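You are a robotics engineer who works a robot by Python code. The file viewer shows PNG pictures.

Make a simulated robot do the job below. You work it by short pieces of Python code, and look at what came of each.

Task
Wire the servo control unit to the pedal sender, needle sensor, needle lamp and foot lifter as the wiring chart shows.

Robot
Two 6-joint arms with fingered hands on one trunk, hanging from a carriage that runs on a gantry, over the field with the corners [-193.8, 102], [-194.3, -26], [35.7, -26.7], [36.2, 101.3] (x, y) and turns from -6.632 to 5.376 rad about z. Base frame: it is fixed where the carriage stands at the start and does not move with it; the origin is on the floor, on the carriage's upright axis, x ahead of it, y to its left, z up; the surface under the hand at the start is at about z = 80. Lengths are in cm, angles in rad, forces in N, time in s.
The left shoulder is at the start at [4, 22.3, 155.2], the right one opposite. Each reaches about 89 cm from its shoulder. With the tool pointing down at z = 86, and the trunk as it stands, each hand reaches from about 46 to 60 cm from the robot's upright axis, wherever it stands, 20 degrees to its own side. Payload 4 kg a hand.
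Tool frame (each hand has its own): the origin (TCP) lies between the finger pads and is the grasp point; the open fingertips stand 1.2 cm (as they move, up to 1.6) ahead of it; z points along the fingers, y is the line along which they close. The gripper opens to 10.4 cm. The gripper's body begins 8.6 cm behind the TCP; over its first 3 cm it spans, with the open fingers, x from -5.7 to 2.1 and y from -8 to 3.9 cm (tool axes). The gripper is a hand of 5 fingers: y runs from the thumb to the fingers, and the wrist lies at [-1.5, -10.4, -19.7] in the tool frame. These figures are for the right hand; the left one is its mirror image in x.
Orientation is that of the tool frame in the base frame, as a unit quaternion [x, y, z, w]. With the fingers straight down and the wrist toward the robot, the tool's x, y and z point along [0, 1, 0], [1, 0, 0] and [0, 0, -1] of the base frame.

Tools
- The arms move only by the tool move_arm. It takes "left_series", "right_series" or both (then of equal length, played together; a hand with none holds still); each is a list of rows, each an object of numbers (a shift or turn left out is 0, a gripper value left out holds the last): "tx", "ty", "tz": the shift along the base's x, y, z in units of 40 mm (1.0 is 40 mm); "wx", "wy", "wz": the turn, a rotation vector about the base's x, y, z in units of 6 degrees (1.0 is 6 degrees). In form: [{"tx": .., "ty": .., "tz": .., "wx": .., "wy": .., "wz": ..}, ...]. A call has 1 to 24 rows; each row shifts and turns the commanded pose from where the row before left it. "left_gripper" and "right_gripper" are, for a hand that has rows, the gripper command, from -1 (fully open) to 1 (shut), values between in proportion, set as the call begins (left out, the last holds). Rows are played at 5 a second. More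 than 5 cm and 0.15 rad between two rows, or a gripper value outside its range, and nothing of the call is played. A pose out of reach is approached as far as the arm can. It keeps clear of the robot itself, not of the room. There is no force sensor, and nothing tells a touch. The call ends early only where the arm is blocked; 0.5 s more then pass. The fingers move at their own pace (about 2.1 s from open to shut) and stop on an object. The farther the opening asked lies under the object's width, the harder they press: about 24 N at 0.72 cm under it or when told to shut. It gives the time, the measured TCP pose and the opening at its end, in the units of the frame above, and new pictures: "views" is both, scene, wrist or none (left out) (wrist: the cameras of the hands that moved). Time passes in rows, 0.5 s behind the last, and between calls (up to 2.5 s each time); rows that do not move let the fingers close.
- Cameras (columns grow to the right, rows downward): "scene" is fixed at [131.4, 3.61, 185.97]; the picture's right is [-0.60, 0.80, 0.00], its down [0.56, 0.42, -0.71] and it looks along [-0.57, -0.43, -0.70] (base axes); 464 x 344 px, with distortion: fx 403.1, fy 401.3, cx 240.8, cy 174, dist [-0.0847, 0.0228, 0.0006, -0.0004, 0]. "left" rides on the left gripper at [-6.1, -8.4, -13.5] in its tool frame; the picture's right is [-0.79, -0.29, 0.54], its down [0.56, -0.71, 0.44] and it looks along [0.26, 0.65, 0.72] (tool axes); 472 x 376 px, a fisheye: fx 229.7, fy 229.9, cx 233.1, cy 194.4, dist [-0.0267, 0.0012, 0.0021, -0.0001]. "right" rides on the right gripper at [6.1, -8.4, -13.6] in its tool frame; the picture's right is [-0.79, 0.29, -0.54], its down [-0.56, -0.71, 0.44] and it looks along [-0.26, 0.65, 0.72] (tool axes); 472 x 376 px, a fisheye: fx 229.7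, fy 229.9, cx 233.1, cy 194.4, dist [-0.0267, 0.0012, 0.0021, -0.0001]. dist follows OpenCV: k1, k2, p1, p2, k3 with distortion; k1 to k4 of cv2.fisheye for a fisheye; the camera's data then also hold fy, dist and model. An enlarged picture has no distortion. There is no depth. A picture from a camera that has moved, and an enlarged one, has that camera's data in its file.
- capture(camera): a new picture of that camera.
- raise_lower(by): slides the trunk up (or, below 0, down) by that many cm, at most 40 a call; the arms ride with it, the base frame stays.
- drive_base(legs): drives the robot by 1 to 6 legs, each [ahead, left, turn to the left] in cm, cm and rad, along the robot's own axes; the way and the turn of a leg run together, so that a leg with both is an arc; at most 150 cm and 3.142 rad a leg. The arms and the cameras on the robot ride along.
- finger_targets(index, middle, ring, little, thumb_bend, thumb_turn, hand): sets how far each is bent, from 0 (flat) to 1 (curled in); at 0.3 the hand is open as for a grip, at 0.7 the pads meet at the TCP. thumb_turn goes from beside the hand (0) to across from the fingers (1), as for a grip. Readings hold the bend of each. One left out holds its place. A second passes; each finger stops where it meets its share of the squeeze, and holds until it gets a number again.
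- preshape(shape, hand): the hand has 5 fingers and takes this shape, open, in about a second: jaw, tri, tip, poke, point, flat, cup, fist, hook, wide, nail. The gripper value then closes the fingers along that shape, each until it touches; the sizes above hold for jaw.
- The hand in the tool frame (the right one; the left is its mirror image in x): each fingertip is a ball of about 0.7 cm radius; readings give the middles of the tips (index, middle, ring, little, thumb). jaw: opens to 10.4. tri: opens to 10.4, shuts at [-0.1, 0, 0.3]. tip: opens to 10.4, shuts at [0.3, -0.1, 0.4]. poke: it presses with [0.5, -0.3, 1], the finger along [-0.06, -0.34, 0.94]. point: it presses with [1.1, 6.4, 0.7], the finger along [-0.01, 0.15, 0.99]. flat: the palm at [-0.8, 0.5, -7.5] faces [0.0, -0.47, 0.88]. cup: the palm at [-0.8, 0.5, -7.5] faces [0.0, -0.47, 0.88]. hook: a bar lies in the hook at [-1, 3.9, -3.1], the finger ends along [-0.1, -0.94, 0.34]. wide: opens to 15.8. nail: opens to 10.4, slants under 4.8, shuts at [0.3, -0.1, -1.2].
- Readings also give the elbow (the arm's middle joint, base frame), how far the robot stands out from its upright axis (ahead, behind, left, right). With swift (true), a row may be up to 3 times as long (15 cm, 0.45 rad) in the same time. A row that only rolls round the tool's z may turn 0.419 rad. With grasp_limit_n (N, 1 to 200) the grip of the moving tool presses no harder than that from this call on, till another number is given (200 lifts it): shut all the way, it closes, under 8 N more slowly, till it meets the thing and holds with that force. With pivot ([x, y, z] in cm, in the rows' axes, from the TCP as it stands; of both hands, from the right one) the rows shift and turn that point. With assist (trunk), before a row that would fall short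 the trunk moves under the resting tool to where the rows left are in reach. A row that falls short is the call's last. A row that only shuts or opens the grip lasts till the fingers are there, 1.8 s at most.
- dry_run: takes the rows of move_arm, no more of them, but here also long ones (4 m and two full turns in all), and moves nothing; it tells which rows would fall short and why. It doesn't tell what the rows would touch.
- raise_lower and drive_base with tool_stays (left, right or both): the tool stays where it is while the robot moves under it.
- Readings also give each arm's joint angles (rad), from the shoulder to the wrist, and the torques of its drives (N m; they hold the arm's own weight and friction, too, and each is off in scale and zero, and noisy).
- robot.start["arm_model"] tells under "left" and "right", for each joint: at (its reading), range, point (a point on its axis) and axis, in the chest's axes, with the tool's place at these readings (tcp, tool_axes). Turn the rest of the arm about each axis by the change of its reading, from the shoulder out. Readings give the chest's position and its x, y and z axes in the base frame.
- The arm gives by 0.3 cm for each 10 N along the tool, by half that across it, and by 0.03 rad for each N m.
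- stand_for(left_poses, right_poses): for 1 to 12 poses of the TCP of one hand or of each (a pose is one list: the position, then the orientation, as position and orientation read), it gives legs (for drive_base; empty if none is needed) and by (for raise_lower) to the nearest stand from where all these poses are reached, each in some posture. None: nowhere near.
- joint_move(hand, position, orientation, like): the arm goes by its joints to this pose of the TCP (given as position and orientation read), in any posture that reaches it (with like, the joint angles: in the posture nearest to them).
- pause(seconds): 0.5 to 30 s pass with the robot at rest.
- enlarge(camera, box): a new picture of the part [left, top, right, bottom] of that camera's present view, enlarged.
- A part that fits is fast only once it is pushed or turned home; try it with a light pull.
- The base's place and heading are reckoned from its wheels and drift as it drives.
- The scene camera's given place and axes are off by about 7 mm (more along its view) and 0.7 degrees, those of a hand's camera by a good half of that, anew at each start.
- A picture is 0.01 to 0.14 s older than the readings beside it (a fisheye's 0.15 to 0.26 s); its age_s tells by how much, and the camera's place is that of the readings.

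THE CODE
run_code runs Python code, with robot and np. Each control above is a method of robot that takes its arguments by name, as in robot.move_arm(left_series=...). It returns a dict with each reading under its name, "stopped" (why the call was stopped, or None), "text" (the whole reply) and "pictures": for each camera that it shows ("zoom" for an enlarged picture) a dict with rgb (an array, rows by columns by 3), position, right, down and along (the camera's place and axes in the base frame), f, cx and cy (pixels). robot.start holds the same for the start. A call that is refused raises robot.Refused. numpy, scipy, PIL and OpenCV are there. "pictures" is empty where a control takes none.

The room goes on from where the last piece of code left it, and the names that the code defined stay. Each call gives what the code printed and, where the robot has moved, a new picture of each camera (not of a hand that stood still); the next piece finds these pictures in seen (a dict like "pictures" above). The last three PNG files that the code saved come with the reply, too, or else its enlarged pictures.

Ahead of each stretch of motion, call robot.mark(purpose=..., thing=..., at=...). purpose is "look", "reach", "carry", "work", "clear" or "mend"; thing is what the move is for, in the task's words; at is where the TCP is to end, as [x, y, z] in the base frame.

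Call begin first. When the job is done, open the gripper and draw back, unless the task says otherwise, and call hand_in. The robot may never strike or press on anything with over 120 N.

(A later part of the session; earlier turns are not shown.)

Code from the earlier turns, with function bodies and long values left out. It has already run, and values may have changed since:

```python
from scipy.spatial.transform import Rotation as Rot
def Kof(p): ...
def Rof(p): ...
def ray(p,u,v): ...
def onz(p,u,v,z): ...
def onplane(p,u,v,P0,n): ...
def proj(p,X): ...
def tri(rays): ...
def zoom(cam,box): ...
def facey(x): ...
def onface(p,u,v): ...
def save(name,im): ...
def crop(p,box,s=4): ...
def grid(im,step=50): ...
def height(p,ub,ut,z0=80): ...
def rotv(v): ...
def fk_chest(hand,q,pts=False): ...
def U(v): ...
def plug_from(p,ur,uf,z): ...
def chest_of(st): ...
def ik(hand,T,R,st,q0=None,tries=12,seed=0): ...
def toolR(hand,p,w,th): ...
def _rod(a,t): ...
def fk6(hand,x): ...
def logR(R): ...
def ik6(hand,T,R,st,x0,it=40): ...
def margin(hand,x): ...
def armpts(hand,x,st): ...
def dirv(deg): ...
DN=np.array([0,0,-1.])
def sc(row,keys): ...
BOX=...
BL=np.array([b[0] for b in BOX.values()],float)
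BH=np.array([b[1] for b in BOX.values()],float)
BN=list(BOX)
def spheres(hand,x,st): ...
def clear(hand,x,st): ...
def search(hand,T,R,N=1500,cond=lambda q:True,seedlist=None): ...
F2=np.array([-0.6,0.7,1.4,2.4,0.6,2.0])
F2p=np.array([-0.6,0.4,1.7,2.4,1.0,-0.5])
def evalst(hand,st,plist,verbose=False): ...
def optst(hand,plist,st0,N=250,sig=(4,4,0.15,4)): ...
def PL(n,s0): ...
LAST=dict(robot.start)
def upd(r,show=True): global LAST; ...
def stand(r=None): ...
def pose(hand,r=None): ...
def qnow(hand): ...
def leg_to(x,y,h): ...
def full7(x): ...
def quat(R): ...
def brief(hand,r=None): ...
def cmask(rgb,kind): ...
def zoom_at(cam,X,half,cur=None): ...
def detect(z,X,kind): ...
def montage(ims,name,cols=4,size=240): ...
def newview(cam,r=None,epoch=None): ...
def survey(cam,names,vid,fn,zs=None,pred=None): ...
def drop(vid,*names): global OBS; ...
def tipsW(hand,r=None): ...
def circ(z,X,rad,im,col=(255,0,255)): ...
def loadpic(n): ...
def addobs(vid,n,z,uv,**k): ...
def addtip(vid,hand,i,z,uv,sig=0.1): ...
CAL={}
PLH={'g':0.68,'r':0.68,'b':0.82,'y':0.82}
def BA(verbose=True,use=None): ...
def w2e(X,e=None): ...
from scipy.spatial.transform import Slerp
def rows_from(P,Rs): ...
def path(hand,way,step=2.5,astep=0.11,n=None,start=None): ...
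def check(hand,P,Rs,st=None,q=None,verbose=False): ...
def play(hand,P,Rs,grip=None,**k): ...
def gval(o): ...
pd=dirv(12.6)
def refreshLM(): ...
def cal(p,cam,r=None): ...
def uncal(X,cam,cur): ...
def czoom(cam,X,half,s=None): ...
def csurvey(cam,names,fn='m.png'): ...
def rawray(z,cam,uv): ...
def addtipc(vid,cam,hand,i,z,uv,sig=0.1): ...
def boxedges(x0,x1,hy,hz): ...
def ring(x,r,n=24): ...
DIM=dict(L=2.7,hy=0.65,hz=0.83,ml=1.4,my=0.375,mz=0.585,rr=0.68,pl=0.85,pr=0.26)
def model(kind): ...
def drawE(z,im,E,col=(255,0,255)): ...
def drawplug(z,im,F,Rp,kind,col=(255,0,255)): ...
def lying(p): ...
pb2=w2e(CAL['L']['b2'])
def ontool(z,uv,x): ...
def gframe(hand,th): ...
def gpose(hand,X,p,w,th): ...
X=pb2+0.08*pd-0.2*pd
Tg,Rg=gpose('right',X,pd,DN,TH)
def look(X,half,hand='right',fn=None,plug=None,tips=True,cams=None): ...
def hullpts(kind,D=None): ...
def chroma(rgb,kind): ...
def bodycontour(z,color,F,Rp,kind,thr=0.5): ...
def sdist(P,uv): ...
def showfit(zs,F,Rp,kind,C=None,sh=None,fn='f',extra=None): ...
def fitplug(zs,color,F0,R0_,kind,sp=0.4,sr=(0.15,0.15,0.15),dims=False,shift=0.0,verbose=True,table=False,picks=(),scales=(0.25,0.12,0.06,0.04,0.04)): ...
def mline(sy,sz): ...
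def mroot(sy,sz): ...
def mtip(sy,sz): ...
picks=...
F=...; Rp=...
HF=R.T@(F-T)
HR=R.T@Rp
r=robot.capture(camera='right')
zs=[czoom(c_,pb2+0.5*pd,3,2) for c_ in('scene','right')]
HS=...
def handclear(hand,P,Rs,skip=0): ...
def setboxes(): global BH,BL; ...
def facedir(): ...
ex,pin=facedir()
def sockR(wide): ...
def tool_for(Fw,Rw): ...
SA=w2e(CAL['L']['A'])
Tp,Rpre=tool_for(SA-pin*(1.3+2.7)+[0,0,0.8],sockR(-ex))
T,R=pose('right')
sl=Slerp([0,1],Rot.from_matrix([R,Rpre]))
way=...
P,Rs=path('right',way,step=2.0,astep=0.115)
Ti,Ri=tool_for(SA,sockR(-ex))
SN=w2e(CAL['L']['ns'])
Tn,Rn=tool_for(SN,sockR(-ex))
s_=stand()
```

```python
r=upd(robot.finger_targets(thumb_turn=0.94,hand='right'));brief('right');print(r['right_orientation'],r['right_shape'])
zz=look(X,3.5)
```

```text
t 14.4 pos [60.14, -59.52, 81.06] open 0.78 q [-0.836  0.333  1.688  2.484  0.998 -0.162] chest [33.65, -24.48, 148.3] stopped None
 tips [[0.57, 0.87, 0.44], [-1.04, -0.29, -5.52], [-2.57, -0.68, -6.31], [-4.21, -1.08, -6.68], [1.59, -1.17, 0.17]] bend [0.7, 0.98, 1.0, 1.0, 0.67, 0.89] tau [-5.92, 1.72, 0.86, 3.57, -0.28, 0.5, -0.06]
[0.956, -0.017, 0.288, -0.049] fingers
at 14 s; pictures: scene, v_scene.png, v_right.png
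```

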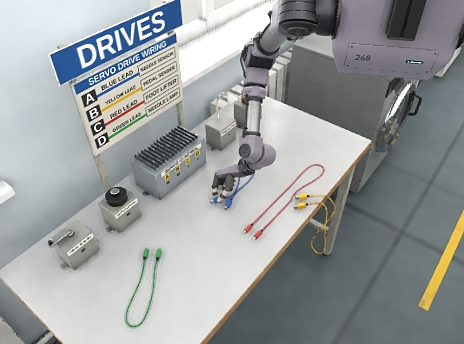

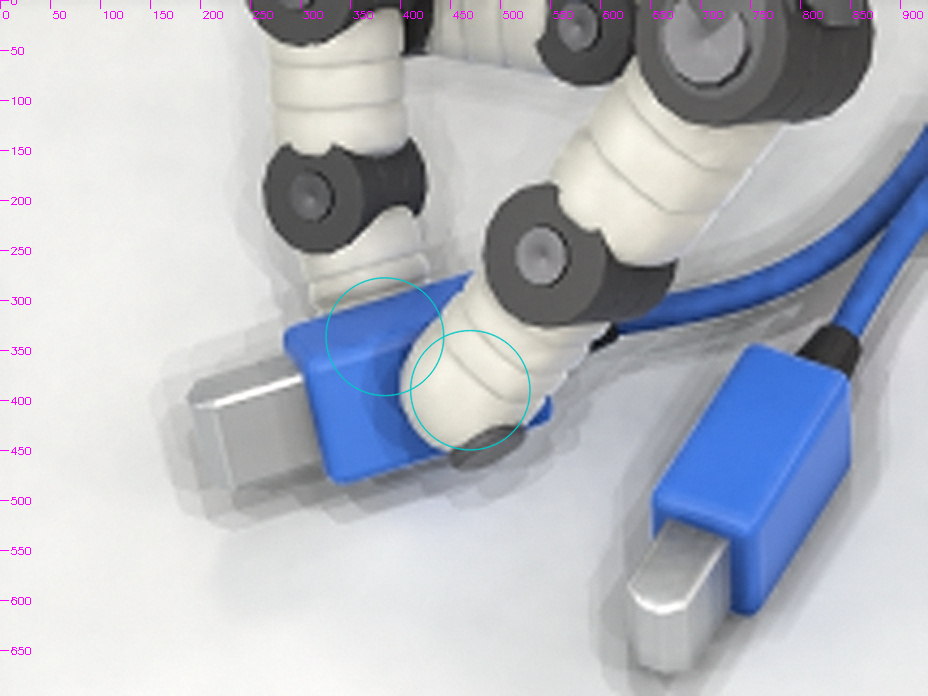

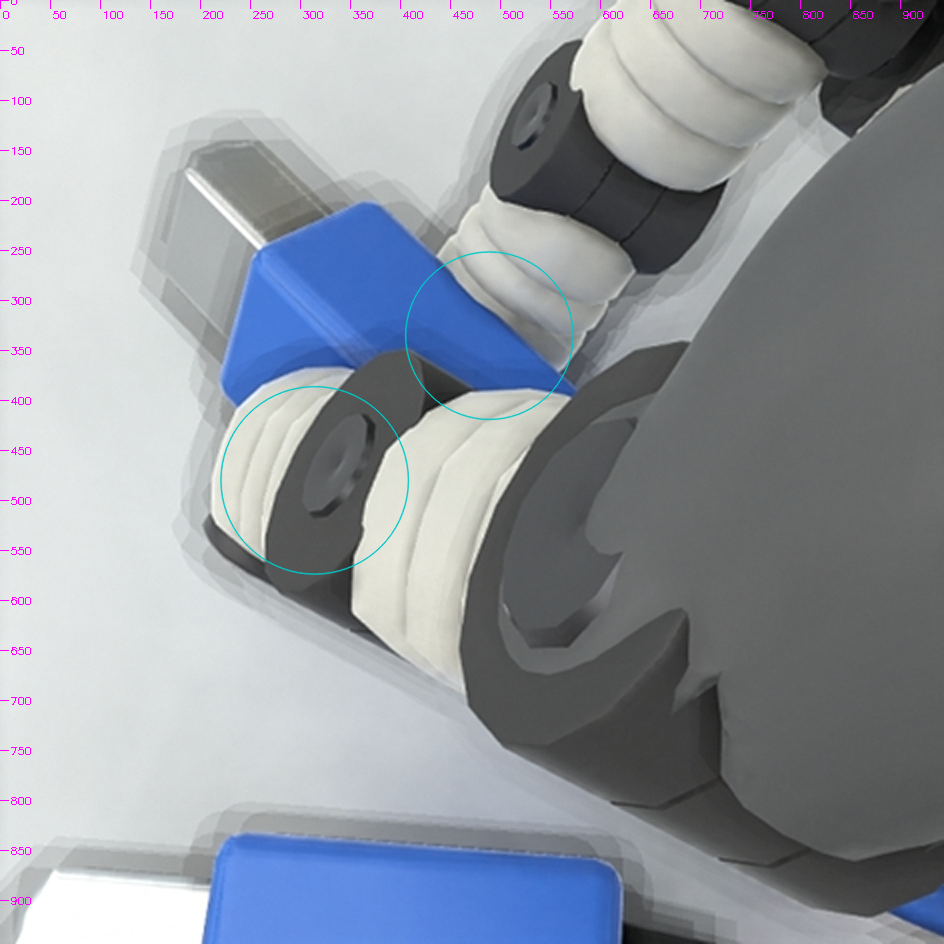

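```python
robot.mark(purpose='mend',thing='blue lead, first plug',at=(Tg+[0,0,5]).tolist())
r=upd(robot.finger_targets(thumb_turn=0.985,hand='right'));brief('right')
r=upd(robot.move_arm(right_series=[{'tx':0}],right_gripper=gval(2.4)));brief('right');print(r['right_shape'])
zz=look(X,3.5)
```

```text
t 15.3 pos [60.14, -59.52, 81.06] open 0.76 q [-0.836  0.333  1.688  2.485  0.998 -0.162] chest [33.65, -24.48, 148.3] stopped None
 tips [[0.6, 0.98, 0.43], [-1.04, -0.29, -5.52], [-2.57, -0.68, -6.31], [-4.21, -1.08, -6.68], [1.01, -1.16, 0.34]] bend [0.68, 0.98, 1.0, 1.0, 0.66, 0.94] tau [-6.06, 1.96, 0.91, 3.49, -0.26, 0.47, -0.06]
t 16.8 pos [60.14, -59.53, 81.07] open 2.64 q [-0.836  0.333  1.688  2.484  0.998 -0.162] chest [33.65, -24.48, 148.3] stopped None
 tips [[0.74, 1.91, 0.45], [-0.95, -0.33, -4.81], [-2.61, -0.73, -5.64], [-4.27, -1.02, -6.19], [0.08, -2.02, 0.3]] bend [0.61, 0.94, 0.95, 0.96, 0.6, 1.0] tau [-6.3, 1.92, 0.77, 3.58, -0.25, 0.5, -0.08]
tip
at 17 s; pictures: scene, right, v_scene.png, v_right.png
```

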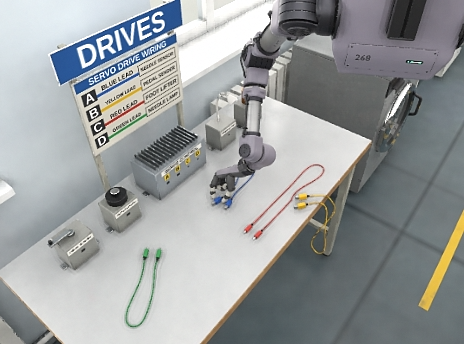

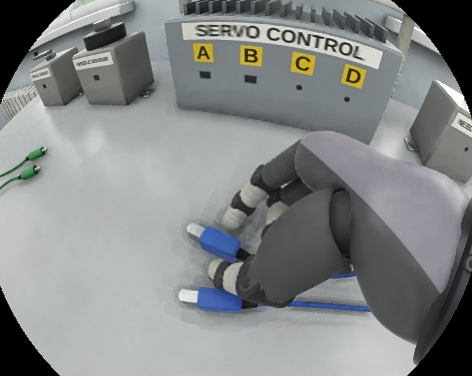

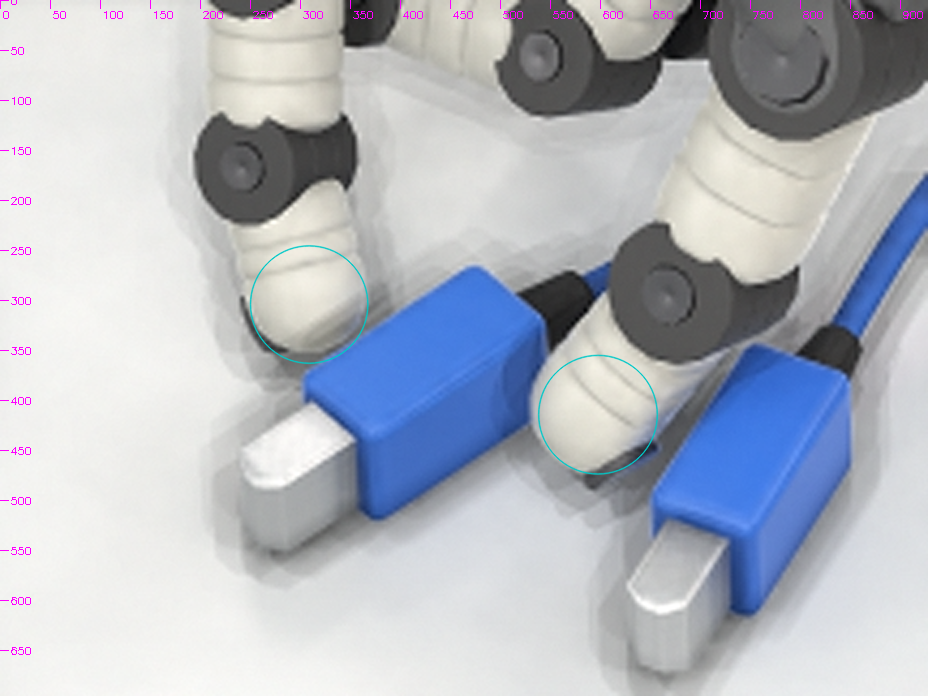

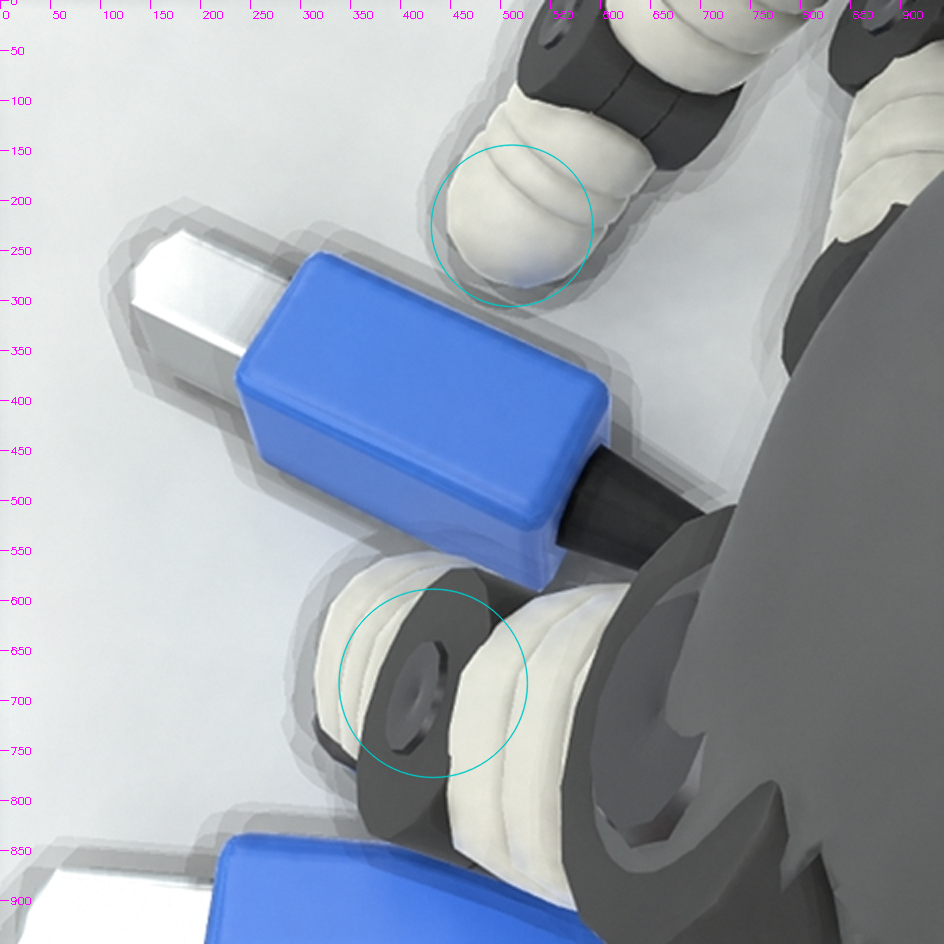

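```python
def fitlying(cams,color,C0,deg,kind,half=3,show=True):
    p=dirv(deg);L=DIM['L'] if kind=='rect' else DIM['Lr'];F0=np.array(C0,float)+p*L/2;F0[2]=CAL['tz']+PLH[color[0]]
    zs=[z for z in[czoom(c_,F0-p*1.0,half,2) for c_ in cams] if z is not None]
    F,Rp,C,sh,D=fitplug(zs,color,F0,lying(p),kind,table=True,sr=(0.01,0.01,0.3),sp=0.6,shift=0.08,scales=(0.5,0.25,0.12,0.06,0.04))
    if show:showfit(zs,F,Rp,kind,C,sh)
    deg=np.degrees(np.arctan2(Rp[1,0],Rp[0,0]));print('front',F,'yaw %.1f'%deg);return F,deg
Fb,db=fitlying(('scene','right'),'blue',pb2,-11,'rect')
TRI=np.array([-0.2,-0.03,0.38])
def tpose(hand,Fw,p,w,th,back,up):
    """three-finger grasp: the middle between the tips lies 'back' behind the plug's front and 'up' above its axis"""
    R=toolR(hand,p,w,th);m=TRI*([1,1,1] if hand=='right' else[-1,1,1])
    return np.array(Fw)-U(p)*back-U(w)*up-R@m,R
TH=np.radians(24)
Tg,Rg=tpose('right',Fb,dirv(db),DN,TH,1.68,0.22);print(Tg)
T,R=pose('right')
P,Rs=path('right',[(T+[0,0,2.4],R),(Tg+[0,0,4.2],Rg)],step=1.2,astep=0.08);check('right',P,Rs)
play('right',P,Rs)
upd(robot.preshape(shape='tri',hand='right'));brief('right')
```

```text
fit F [ 62.527 -59.686  81.035] axis [ 0.985 -0.174  0.002] wide [-0.001  0.005  1.   ] drot [-0.3 -0.1  1. ] sd [0.06 0.06 0.03] [0.4 0.4 0.5] shift [-0.04  0.14  0.1   0.02] inl [0.58, 0.66] 
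front [ 62.527 -59.686  81.035] yaw -10.0
[ 60.895 -59.429  81.684]
rows 7 margin 0.08 sv 8.2 clear 9.2 table max dq 0.10 end q [-0.817  0.443  1.883  2.779  1.407 -0.328]
t 19.5 pos [60.87, -59.63, 86.05] open 9.28 q [-0.819  0.445  1.885  2.775  1.405 -0.325] chest [33.65, -24.48, 148.3] stopped None
 tips [[0.99, 5.35, 0.61], [-0.99, 5.18, 0.39], [-2.61, -0.73, -5.64], [-4.27, -1.02, -6.19], [0.04, -5.71, 0.17]] bend [0.33, 0.35, 0.95, 0.96, 0.35, 0.98] tau [-4.66, 2.33, 0.92, 4.23, -0.12, 0.64, -0.06]
at 20 s; pictures: scene, right, f0.png, f1.png
```

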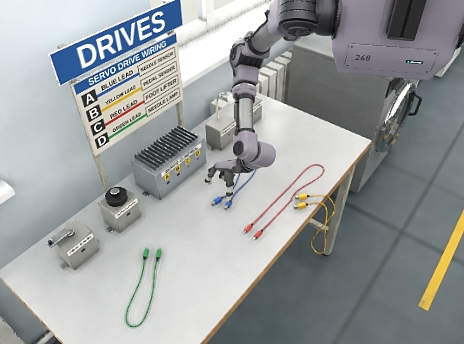

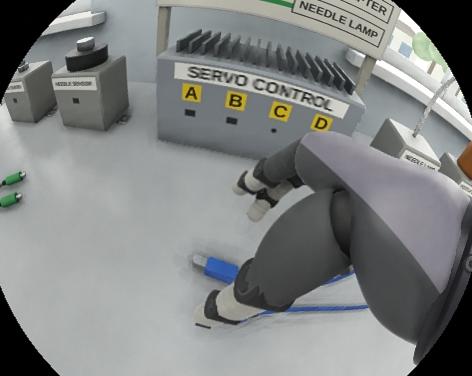

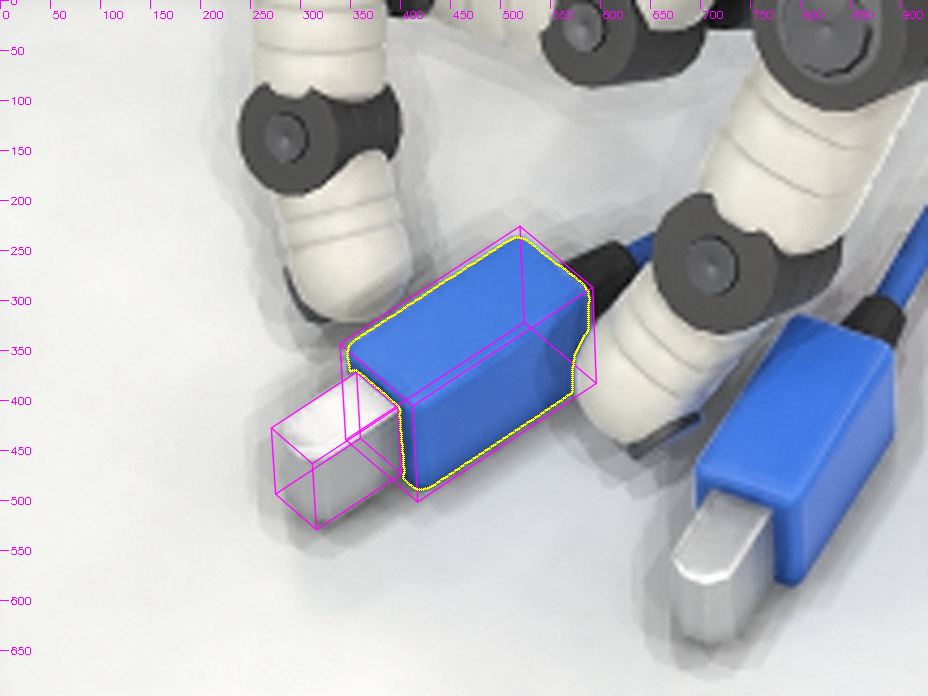

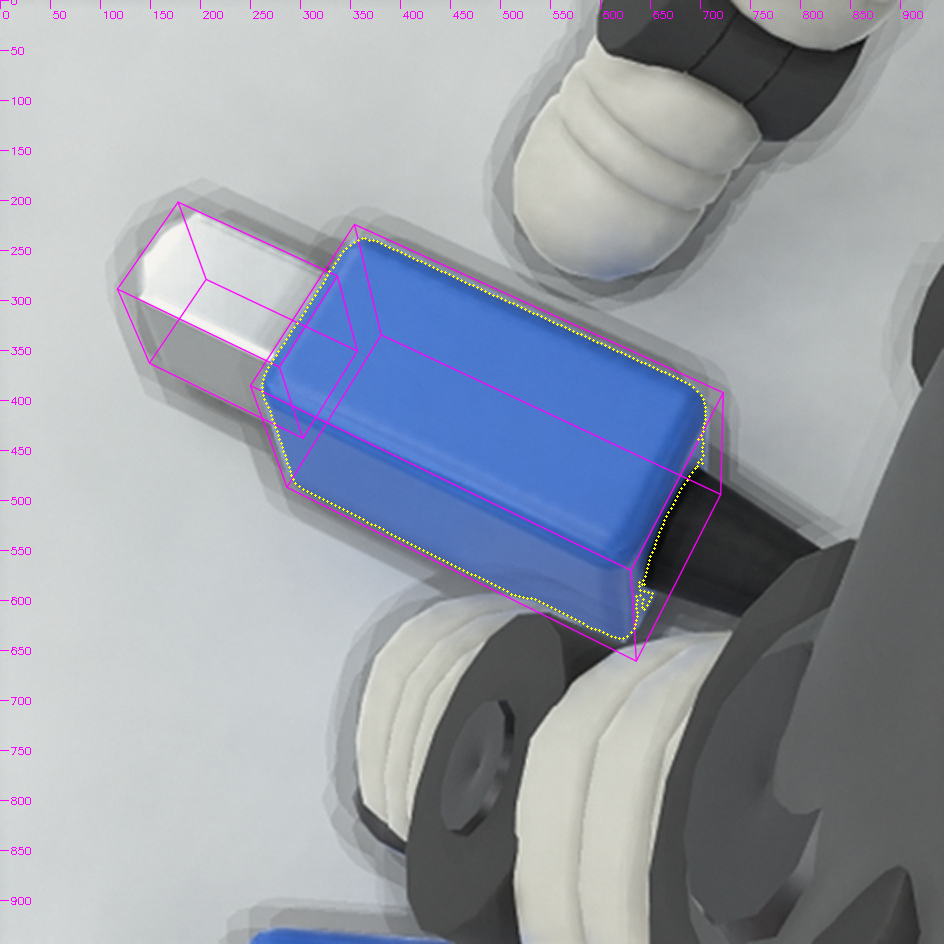

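```python
refreshLM();v4=csurvey('right',['A','B','C','lA','lB','lC','ns','ped','g1','g2']);BA(1);print(CAL['V'][v4])
T,R=pose('right')
P,Rs=path('right',[(Tg+[0,0,2.3],Rg)],n=8)
robot.mark(purpose='reach',thing='blue lead, first plug',at=Tg.tolist())
play('right',P,Rs,grip=gval(2.3));brief('right')
zz=look(Fb-1.4*dirv(db)+[0,0,1],4,plug=(Fb,lying(dirv(db)),'rect'))
```

```text
cost 24.1 worst [(1, 'tip4', 0.248), (3, 'tip4', 0.245), (0, 'tip0', 0.176), (0, 'g1', 0.103), (0, 'g2', 0.095), (0, 'tip4', 0.063), (0, 'tip4', 0.06), (4, 'g1', 0.05)]
scene [ 0.183 -0.058  0.001] [-0.121  0.525  0.153] sd [0.419 0.466 0.392] [0.134 0.107 0.229]
right [0.037 0.766 0.528] [ 0.502  0.094 -0.019] sd [0.093 0.093 0.106] [0.141 0.09  0.218]
left [ 0. -0.  0.] [-0. -0.  0.] sd [0.35 0.35 0.35] [0.344 0.344 0.344]
drift [-0.015 -0.124 -0.001] sd [0.231 0.2   0.003]
table 80.20 +- 0.13 socket z 85.47
[ 0.063 -0.004 -0.005  0.     0.002  0.002]
t 24.9 pos [60.9, -59.31, 83.91] open 2.23 q [-0.775  0.398  1.806  2.737  1.358 -0.337] chest [33.65, -24.48, 148.3] stopped None
 tips [[0.64, 1.89, 0.41], [-0.97, 1.78, 0.41], [-2.68, -0.78, -5.48], [-4.27, -1.02, -6.19], [0.0, -1.93, 0.25]] bend [0.61, 0.62, 0.95, 0.96, 0.61, 1.0] tau [-3.95, 1.85, 0.95, 3.97, -0.22, 0.46, -0.07]
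at 25 s; pictures: scene, right, m.png, v_scene.png, v_right.png
```

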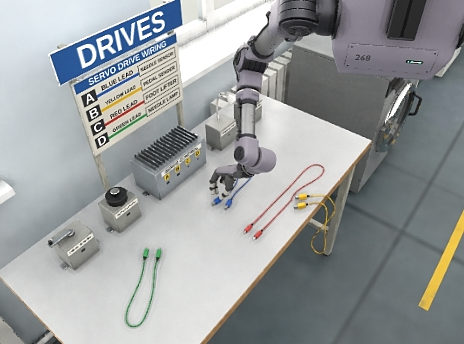

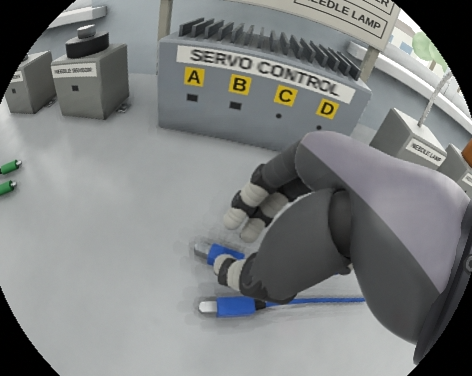

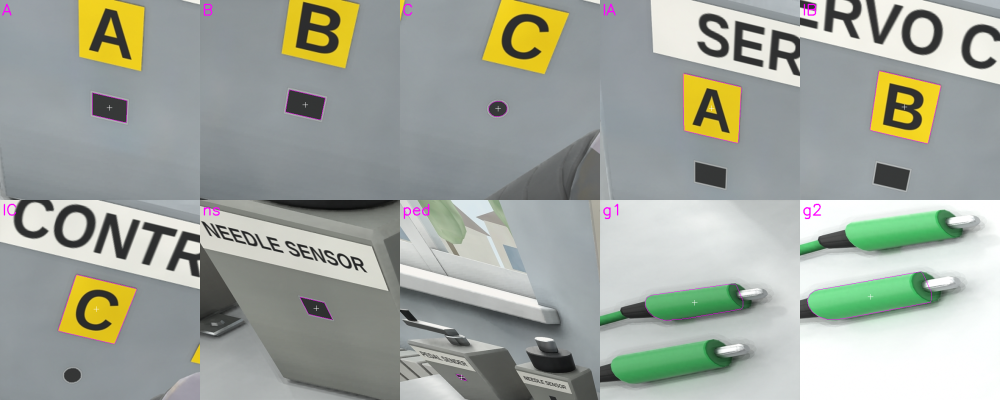

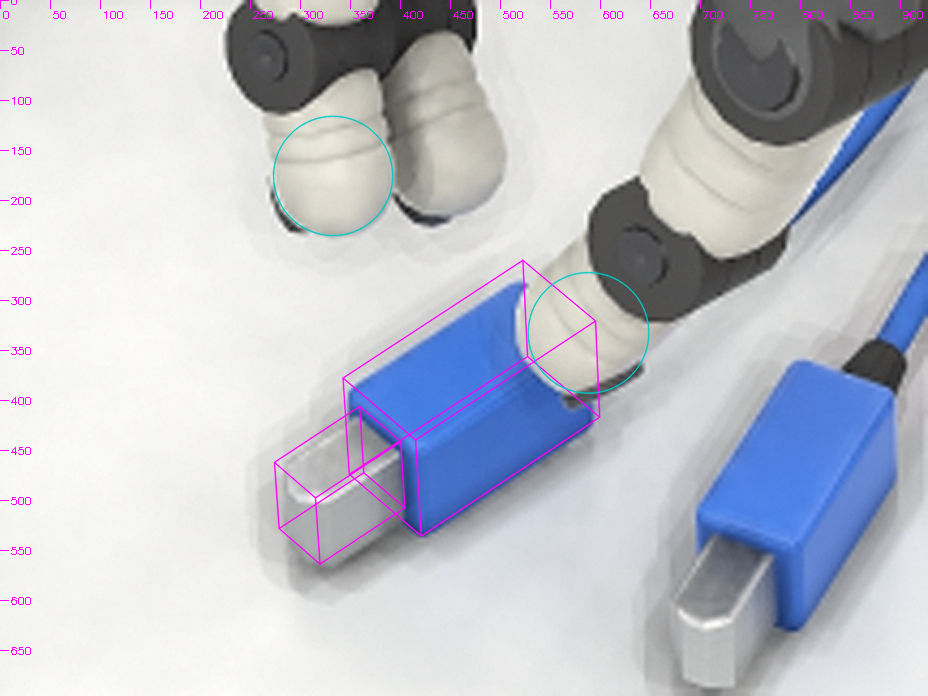

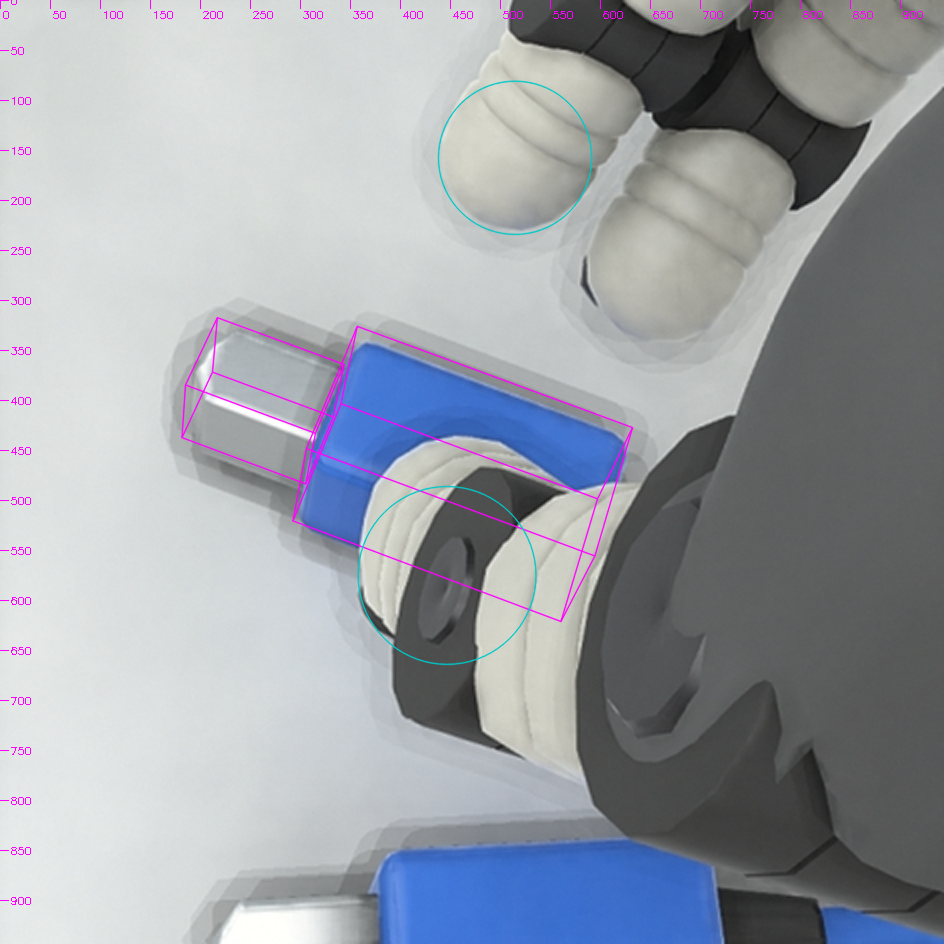

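```python
Fb,db=fitlying(('scene','right'),'blue',Fb-1.39*dirv(db),db,'rect',show=False)
Tg,Rg=tpose('right',Fb,dirv(db),DN,TH,1.68,0.22);Tg[1]+=0.06;print(Tg)
P,Rs=path('right',[(Tg,Rg)],n=5);play('right',P,Rs);brief('right')
zz=look(Fb-1.4*dirv(db)+[0,0,0.5],3.5,plug=(Fb,lying(dirv(db)),'rect'))
```

```text
fit F [ 62.543 -59.619  81.04 ] axis [ 0.984 -0.177 -0.001] wide [0.002 0.005 1.   ] drot [-0.3  0.  -0.2] sd [0.06 0.06 0.03] [0.5 0.4 0.5] shift [-0.02  0.06  0.05  0.02] inl [0.46, 0.57] 
front [ 62.543 -59.619  81.04 ] yaw -10.2
[ 60.912 -59.296  81.688]
t 26.2 pos [60.8, -59.32, 81.79] open 2.22 q [-0.731  0.37   1.714  2.723  1.304 -0.333] chest [33.65, -24.47, 148.3] stopped None
 tips [[0.64, 1.89, 0.41], [-0.99, 1.91, 0.39], [-2.68, -0.78, -5.48], [-4.27, -1.02, -6.19], [0.02, -1.89, 0.3]] bend [0.61, 0.61, 0.95, 0.96, 0.61, 1.0] tau [-3.96, 2.12, 0.73, 3.95, -0.21, 0.55, -0.05]
at 26 s; pictures: scene, right, v_scene.png, v_right.png
```

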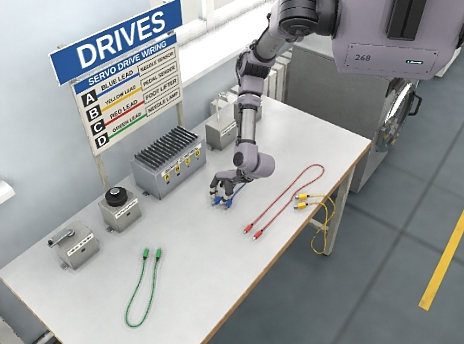

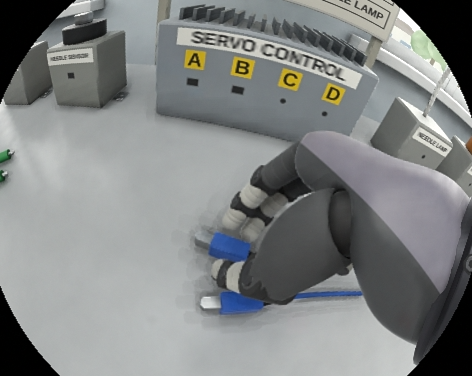

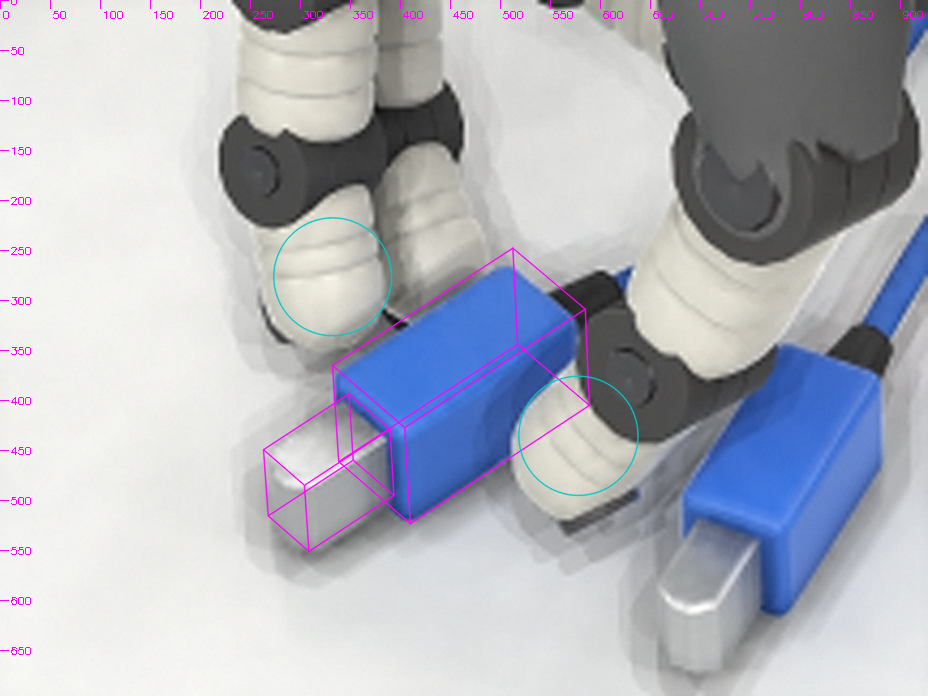

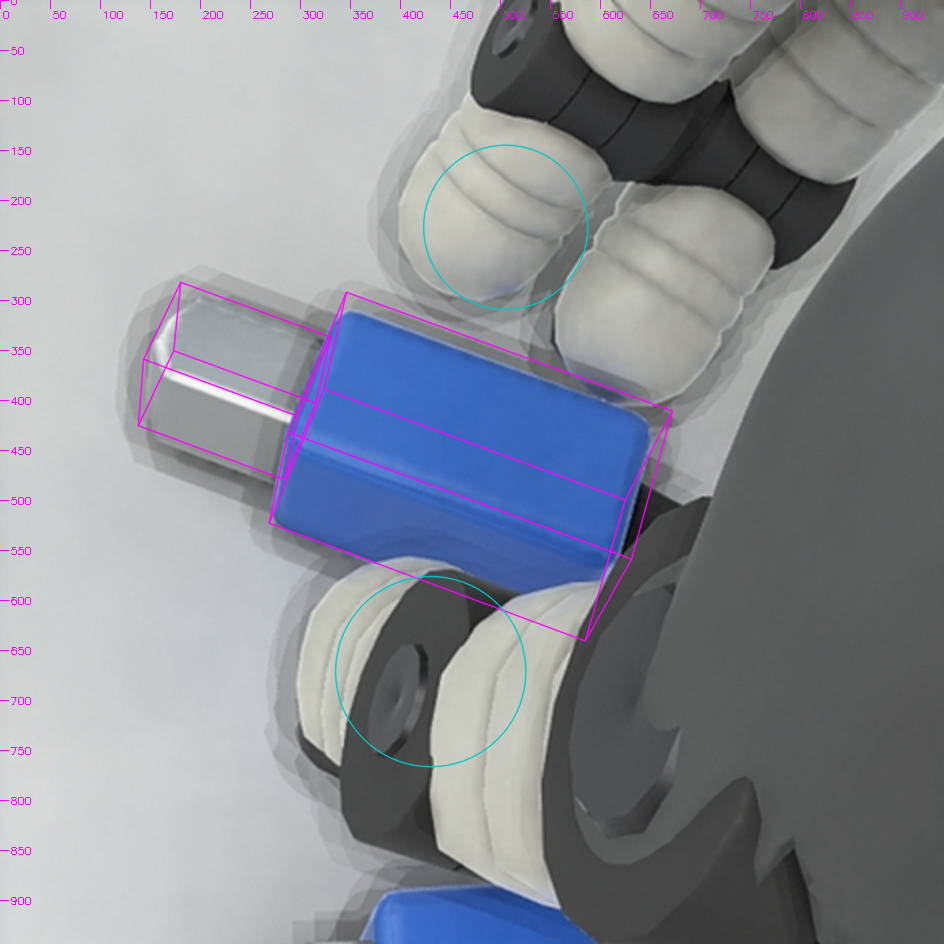

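```python
def nudge(hand,d,w=(0,0,0),n=1,grip=None,pivot=None,**k):
    rows=[dict(tx=float(d[0])/4/n,ty=float(d[1])/4/n,tz=float(d[2])/4/n,wx=float(np.degrees(w[0]))/6/n,wy=float(np.degrees(w[1]))/6/n,wz=float(np.degrees(w[2]))/6/n) for i in range(n)]
    a={hand+'_series':rows}
    if grip is not None:a[hand+'_gripper']=float(grip)
    if pivot is not None:a['pivot']=[float(x) for x in pivot]
    return upd(robot.move_arm(**a,**k))
nudge('right',-0.1*dirv(db))
nudge('right',[0,0,0],grip=1.0);brief('right')
upd(robot.pause(seconds=0.5));brief('right')
zz=look(Fb-1.0*dirv(db)+[0,0,0.3],3.2,plug=(Fb,lying(dirv(db)),'rect'))
```

```text
t 28.3 pos [60.93, -59.27, 81.77] open 0.69 q [-0.735  0.368  1.716  2.721  1.304 -0.333] chest [33.65, -24.48, 148.3] stopped None
 tips [[0.67, 1.14, 0.39], [-0.98, 1.12, 0.35], [-2.59, -0.72, -6.05], [-4.14, -0.98, -6.58], [-0.03, -1.12, 0.17]] bend [0.67, 0.67, 0.99, 0.99, 0.66, 1.0] tau [-4.07, 2.15, 1.0, 3.8, -0.15, 0.62, -0.07]
t 28.8 pos [60.93, -59.27, 81.77] open 0.69 q [-0.735  0.368  1.716  2.721  1.304 -0.333] chest [33.65, -24.48, 148.3] stopped None
 tips [[0.67, 1.14, 0.39], [-0.98, 1.12, 0.35], [-2.67, -0.66, -6.47], [-4.15, -0.93, -6.9], [-0.03, -1.12, 0.17]] bend [0.67, 0.67, 1.0, 1.0, 0.66, 1.0] tau [-4.16, 2.36, 0.84, 3.81, -0.16, 0.59, -0.06]
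at 29 s; pictures: scene, right, v_scene.png, v_right.png
```

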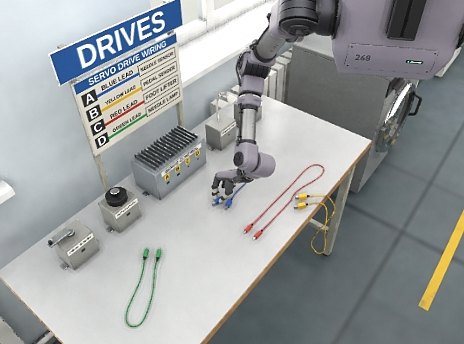

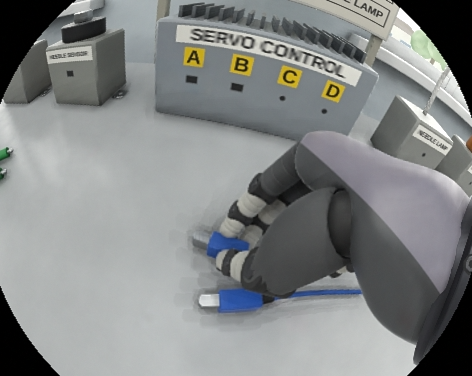

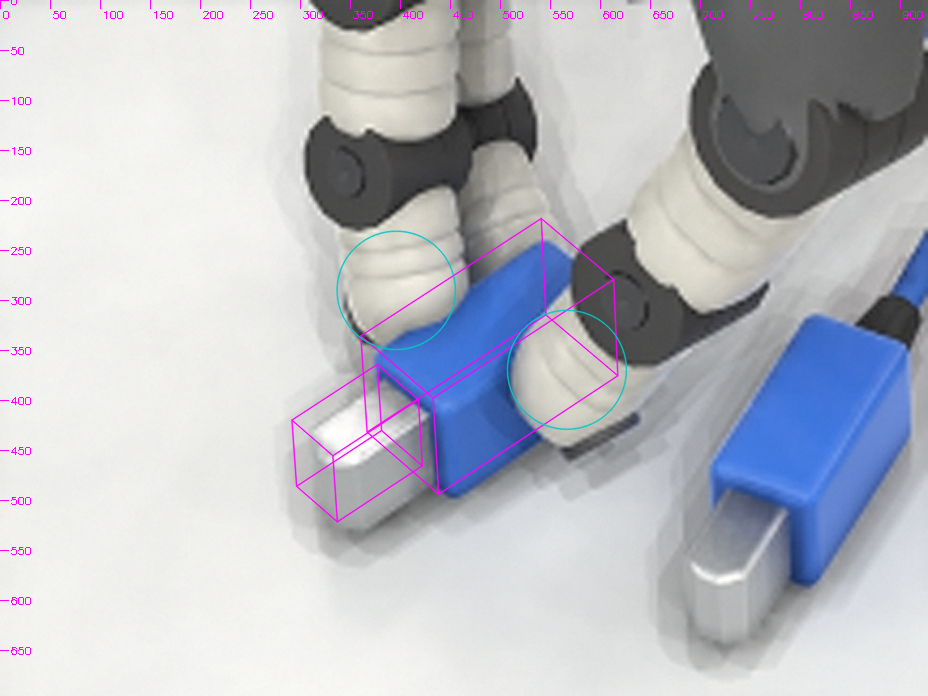

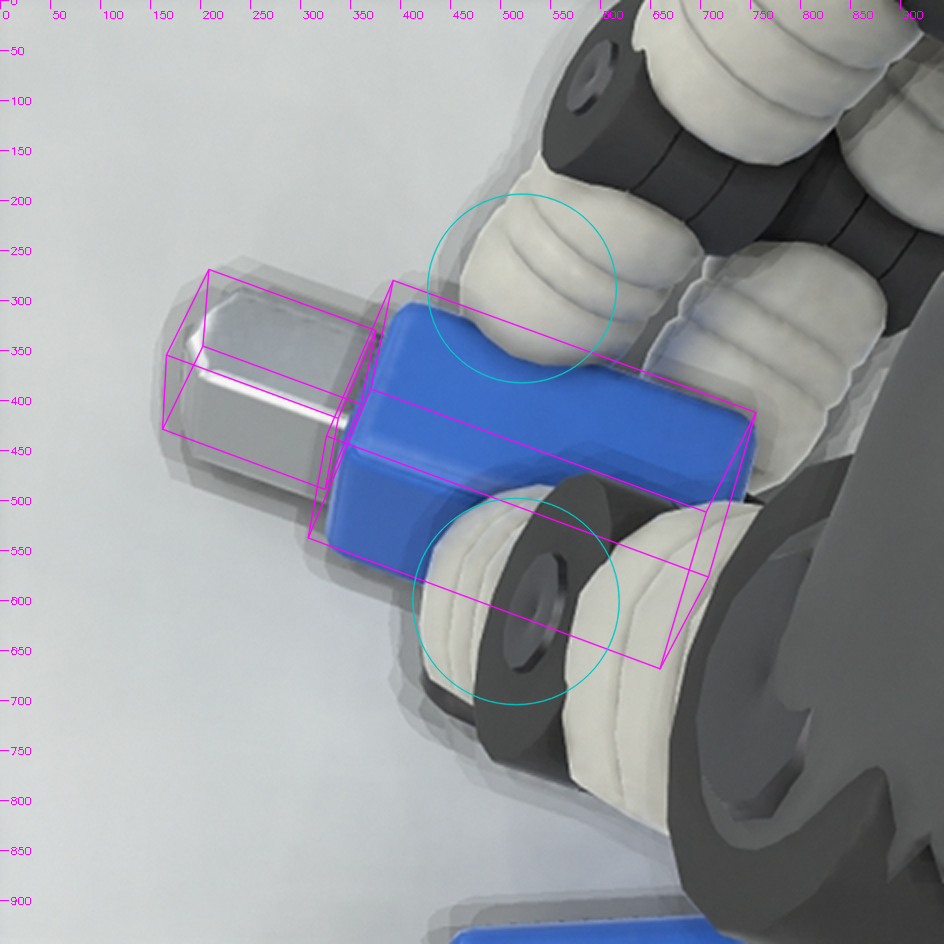

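```python
T,R=pose('right');Fh=Fb+np.array([-0.1,0.12,0]);HF=R.T@(Fh-T);HR=R.T@lying(dirv(db+1));print(HF,HR)
setboxes();ex,pin=facedir();SA=w2e(CAL['L']['A']);print(SA)
Tp,Rpre=tool_for(SA-pin*(1.3+2.5)+[0,0,0.6],sockR(-ex))
sl=Slerp([0,1],Rot.from_matrix([R,Rpre]))
way=[(T+[0,0,2.0],sl(0.03).as_matrix()),(np.r_[T[:2]+0.35*(Tp-T)[:2],87.3],sl(0.45).as_matrix()),(Tp+[0,1.0,0.8],sl(0.92).as_matrix()),(Tp,Rpre)]
P,Rs=path('right',way,step=2.0,astep=0.115);print(Tp);check('right',P,Rs,verbose=True);print(handclear('right',P,Rs))
Ti,Ri=tool_for(SA,sockR(-ex));print(handclear('right',[Ti],[Ri]));check('right',[Tp,Ti],[Rpre,Ri],q=F2)
print(robot.dry_run(right_series=rows_from(P,Rs)[:24])['text'])
```

```text
[ 1.101 -0.048  1.289] [[ 0.913 -0.022  0.406]
 [-0.023 -1.    -0.004]
 [ 0.406 -0.005 -0.914]]
[ 68.378 -75.86   85.472]
[ 67.67  -70.527  86.056]
[ 60.9 -59.3  81.8] [-0.736  0.37   1.718  2.724  1.306 -0.332] 9.7 (np.float64(10.698937913255318), 'table', np.int64(17))
[ 60.9 -59.3  83. ] [-0.765  0.393  1.77   2.749  1.324 -0.299] 9.6 (np.float64(11.94319931774471), 'table', np.int64(17))
[ 60.9 -59.3  83.9] [-0.79   0.413  1.808  2.771  1.327 -0.251] 9.5 (np.float64(12.86074355758711), 'table', np.int64(17))
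[ 61.  -59.4  84.5] [-0.815  0.434  1.831  2.793  1.304 -0.166] 9.4 (np.float64(13.455974764977892), 'table', np.int64(17))
[ 61.1 -59.6  85.1] [-0.841  0.459  1.851  2.816  1.275 -0.07 ] 9.4 (np.float64(13.718091119709445), 'shade', np.int64(9))
[ 61.3 -59.9  85.6] [-0.867  0.487  1.866  2.837  1.239  0.037] 9.3 (np.float64(14.018061240483803), 'shade', np.int64(9))
[ 61.6 -60.4  86.2] [-0.892  0.516  1.876  2.852  1.196  0.152] 9.3 (np.float64(14.38316080429179), 'shade', np.int64(9))
[ 61.9 -61.   86.6] [-0.915  0.545  1.879  2.861  1.148  0.276] 9.3 (np.float64(14.780443928325699), 'shade', np.int64(9))
[ 62.3 -61.6  86.9] [-0.936  0.571  1.876  2.859  1.094  0.406] 9.2 (np.float64(15.156546203013637), 'shade', np.int64(9))
[ 62.7 -62.3  87.2] [-0.953  0.59   1.867  2.846  1.039  0.539] 9.2 (np.float64(14.822334948863116), 'sign', np.int64(6))
[ 63.1 -63.   87.3] [-0.964  0.602  1.853  2.821  0.982  0.674] 9.0 (np.float64(14.52321896666939), 'sign', np.int64(6))
[ 63.6 -63.6  87.3] [-0.97   0.605  1.834  2.784  0.928  0.811] 8.8 (np.float64(14.380540410836204), 'ctl', np.int64(17))
[ 64.1 -64.3  87.3] [-0.97   0.608  1.811  2.74   0.878  0.95 ] 8.5 (np.float64(13.569525585095132), 'ctl', np.int64(17))
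[ 64.8 -65.   87.3] [-0.966  0.608  1.787  2.691  0.833  1.092] 8.1 (np.float64(12.765622526677568), 'ctl', np.int64(17))
[ 65.5 -65.8  87.2] [-0.958  0.607  1.761  2.636  0.794  1.234] 7.8 (np.float64(11.99267036175376), 'ctl', np.int64(17))
[ 66.1 -66.6  87.2] [-0.948  0.602  1.734  2.576  0.761  1.377] 7.4 (np.float64(11.2724051218859), 'ctl', np.int64(17))
[ 66.7 -67.3  87.1] [-0.936  0.594  1.707  2.51   0.735  1.517] 7.1 (np.float64(10.623111229233992), 'ctl', np.int64(17))
[ 67.2 -68.   87.1] [-0.923  0.583  1.681  2.441  0.714  1.655] 6.7 (np.float64(10.058429130848314), 'ctl', np.int64(17))
[ 67.5 -68.6  87. ] [-0.911  0.569  1.655  2.37   0.7    1.787] 6.4 (np.float64(9.586451666823375), 'ctl', np.int64(17))
[ 67.6 -69.2  86.9] [-0.899  0.554  1.632  2.299  0.692  1.913] 6.2 (np.float64(9.209263133150095), 'ctl', np.int64(17))
[ 67.7 -69.7  86.8] [-0.888  0.536  1.609  2.23   0.687  2.03 ] 6.0 (np.float64(8.92217277926856), 'ctl', np.int64(17))
[ 67.7 -70.1  86.4] [-0.87   0.513  1.576  2.16   0.68   2.137] 5.7 (np.float64(8.700368070187874), 'ctl', np.int64(17))
[ 67.7 -70.5  86.1] [-0.851  0.493  1.543  2.097  0.676  2.233] 5.5 (np.float64(8.52415499372665), 'ctl', np.int64(17))
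rows 22 margin 0.00 sv 5.5 clear 8.5 ctl max dq 0.14 end q [-0.851  0.493  1.543  2.097  0.676  2.233]
[(2.5, 'table', 5), (3.6, 'table', 6), (4.3, 'table', 6), (4.5, 'table', 6), (4.7, 'table', 6), (4.8, 'table', 6), (4.9, 'table', 6), (4.8, 'table', 6), (4.8, 'table', 6), (4.6, 'table', 6), (4.3, 'table', 6), (4.0, 'table', 6), (3.7, 'table', 6), (3.5, 'table', 6), (3.3, 'table', 6), (3.1, 'table', 6), (3.0, 'table', 6), (3.0, 'table', 5), (2.8, 'table', 5), (2.8, 'table', 5), (2.5, 'table', 1), (2.0, 'table', 1), (1.5, 'table', 1)]
[(0.1, 'ctl', 11)]
rows 1 margin 0.30 sv 4.9 clear 4.7 ctl max dq 0.30 end q [-0.843  0.525  1.44   2.02   0.625  2.368]
every row is in reach
right fingertips at the last pose, as now bent (base frame): [[67.6, -71.2, 84.9], [68.3, -69.7, 84.9], [62.7, -65.4, 86.7], [62.9, -63.9, 87.1], [67.7, -70.6, 87.2]]
at 29 s; pictures: scene
```

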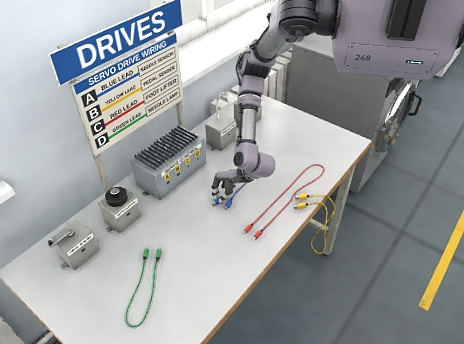

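```python
def jR(hand,qa,qb,a,st=None):
    c,Rc=chest_of(st or stand());return Rc@fk6(hand,qa+a*(qb-qa))[1]
def carryway(hand,Tend,Rend,qend0,mids,lift=2.0,st=None,start=None,q0=None):
    """lift, then through positions mids [(fraction of the turn, position)] with the turn taken from a joint blend"""
    T,R=start or pose(hand);st=st or stand();qa,_=ik6(hand,T+[0,0,lift],R,st,qnow(hand) if q0 is None else q0);qb,_=ik6(hand,Tend,Rend,st,qend0)
    return [(T+[0,0,lift],R)]+[(np.array(X,float),jR(hand,qa,qb,a,st)) for a,X in mids]+[(Tend,Rend)]
mids=[(a,np.r_[T[:2]+f*(Tp-T)[:2],z]) for a,f,z in((0.2,0.12,86),(0.45,0.4,87.3),(0.7,0.7,87.4),(0.9,0.9,86.8))]
way=carryway('right',Tp,Rpre,F2,mids)
P,Rs=path('right',way,step=2.0,astep=0.115);q=check('right',P,Rs);hc=handclear('right',P,Rs);print(min(hc),len(P))
robot.mark(purpose='carry',thing='blue lead to socket A',at=Ti.tolist())
if q is not None and min(hc)[0]>1:
    play('right',P,Rs);brief('right')
    T,R=pose('right');zz=look(SA-pin*2.5,4.5,plug=(T+R@HF,R@HR,'rect'),tips=False)
```

```text
rows 24 margin 0.11 sv 5.5 clear 8.5 ctl max dq 0.14 end q [-0.851  0.493  1.543  2.097  0.676  2.233]
(1.5, 'table', 1) 25
t 34.1 pos [67.63, -70.55, 85.97] open 0.66 q [-0.848  0.49   1.539  2.094  0.672  2.227] chest [33.65, -24.48, 148.3] stopped None
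 tips [[0.67, 1.14, 0.39], [-0.98, 1.12, 0.35], [-2.66, -0.39, -6.48], [-4.24, -0.65, -6.98], [-0.03, -1.12, 0.17]] bend [0.67, 0.67, 1.0, 1.0, 0.66, 1.0] tau [-5.96, 3.59, 0.86, 2.5, -0.43, 0.59, -0.12]
at 34 s; pictures: scene, right, v_scene.png, v_right.png
```

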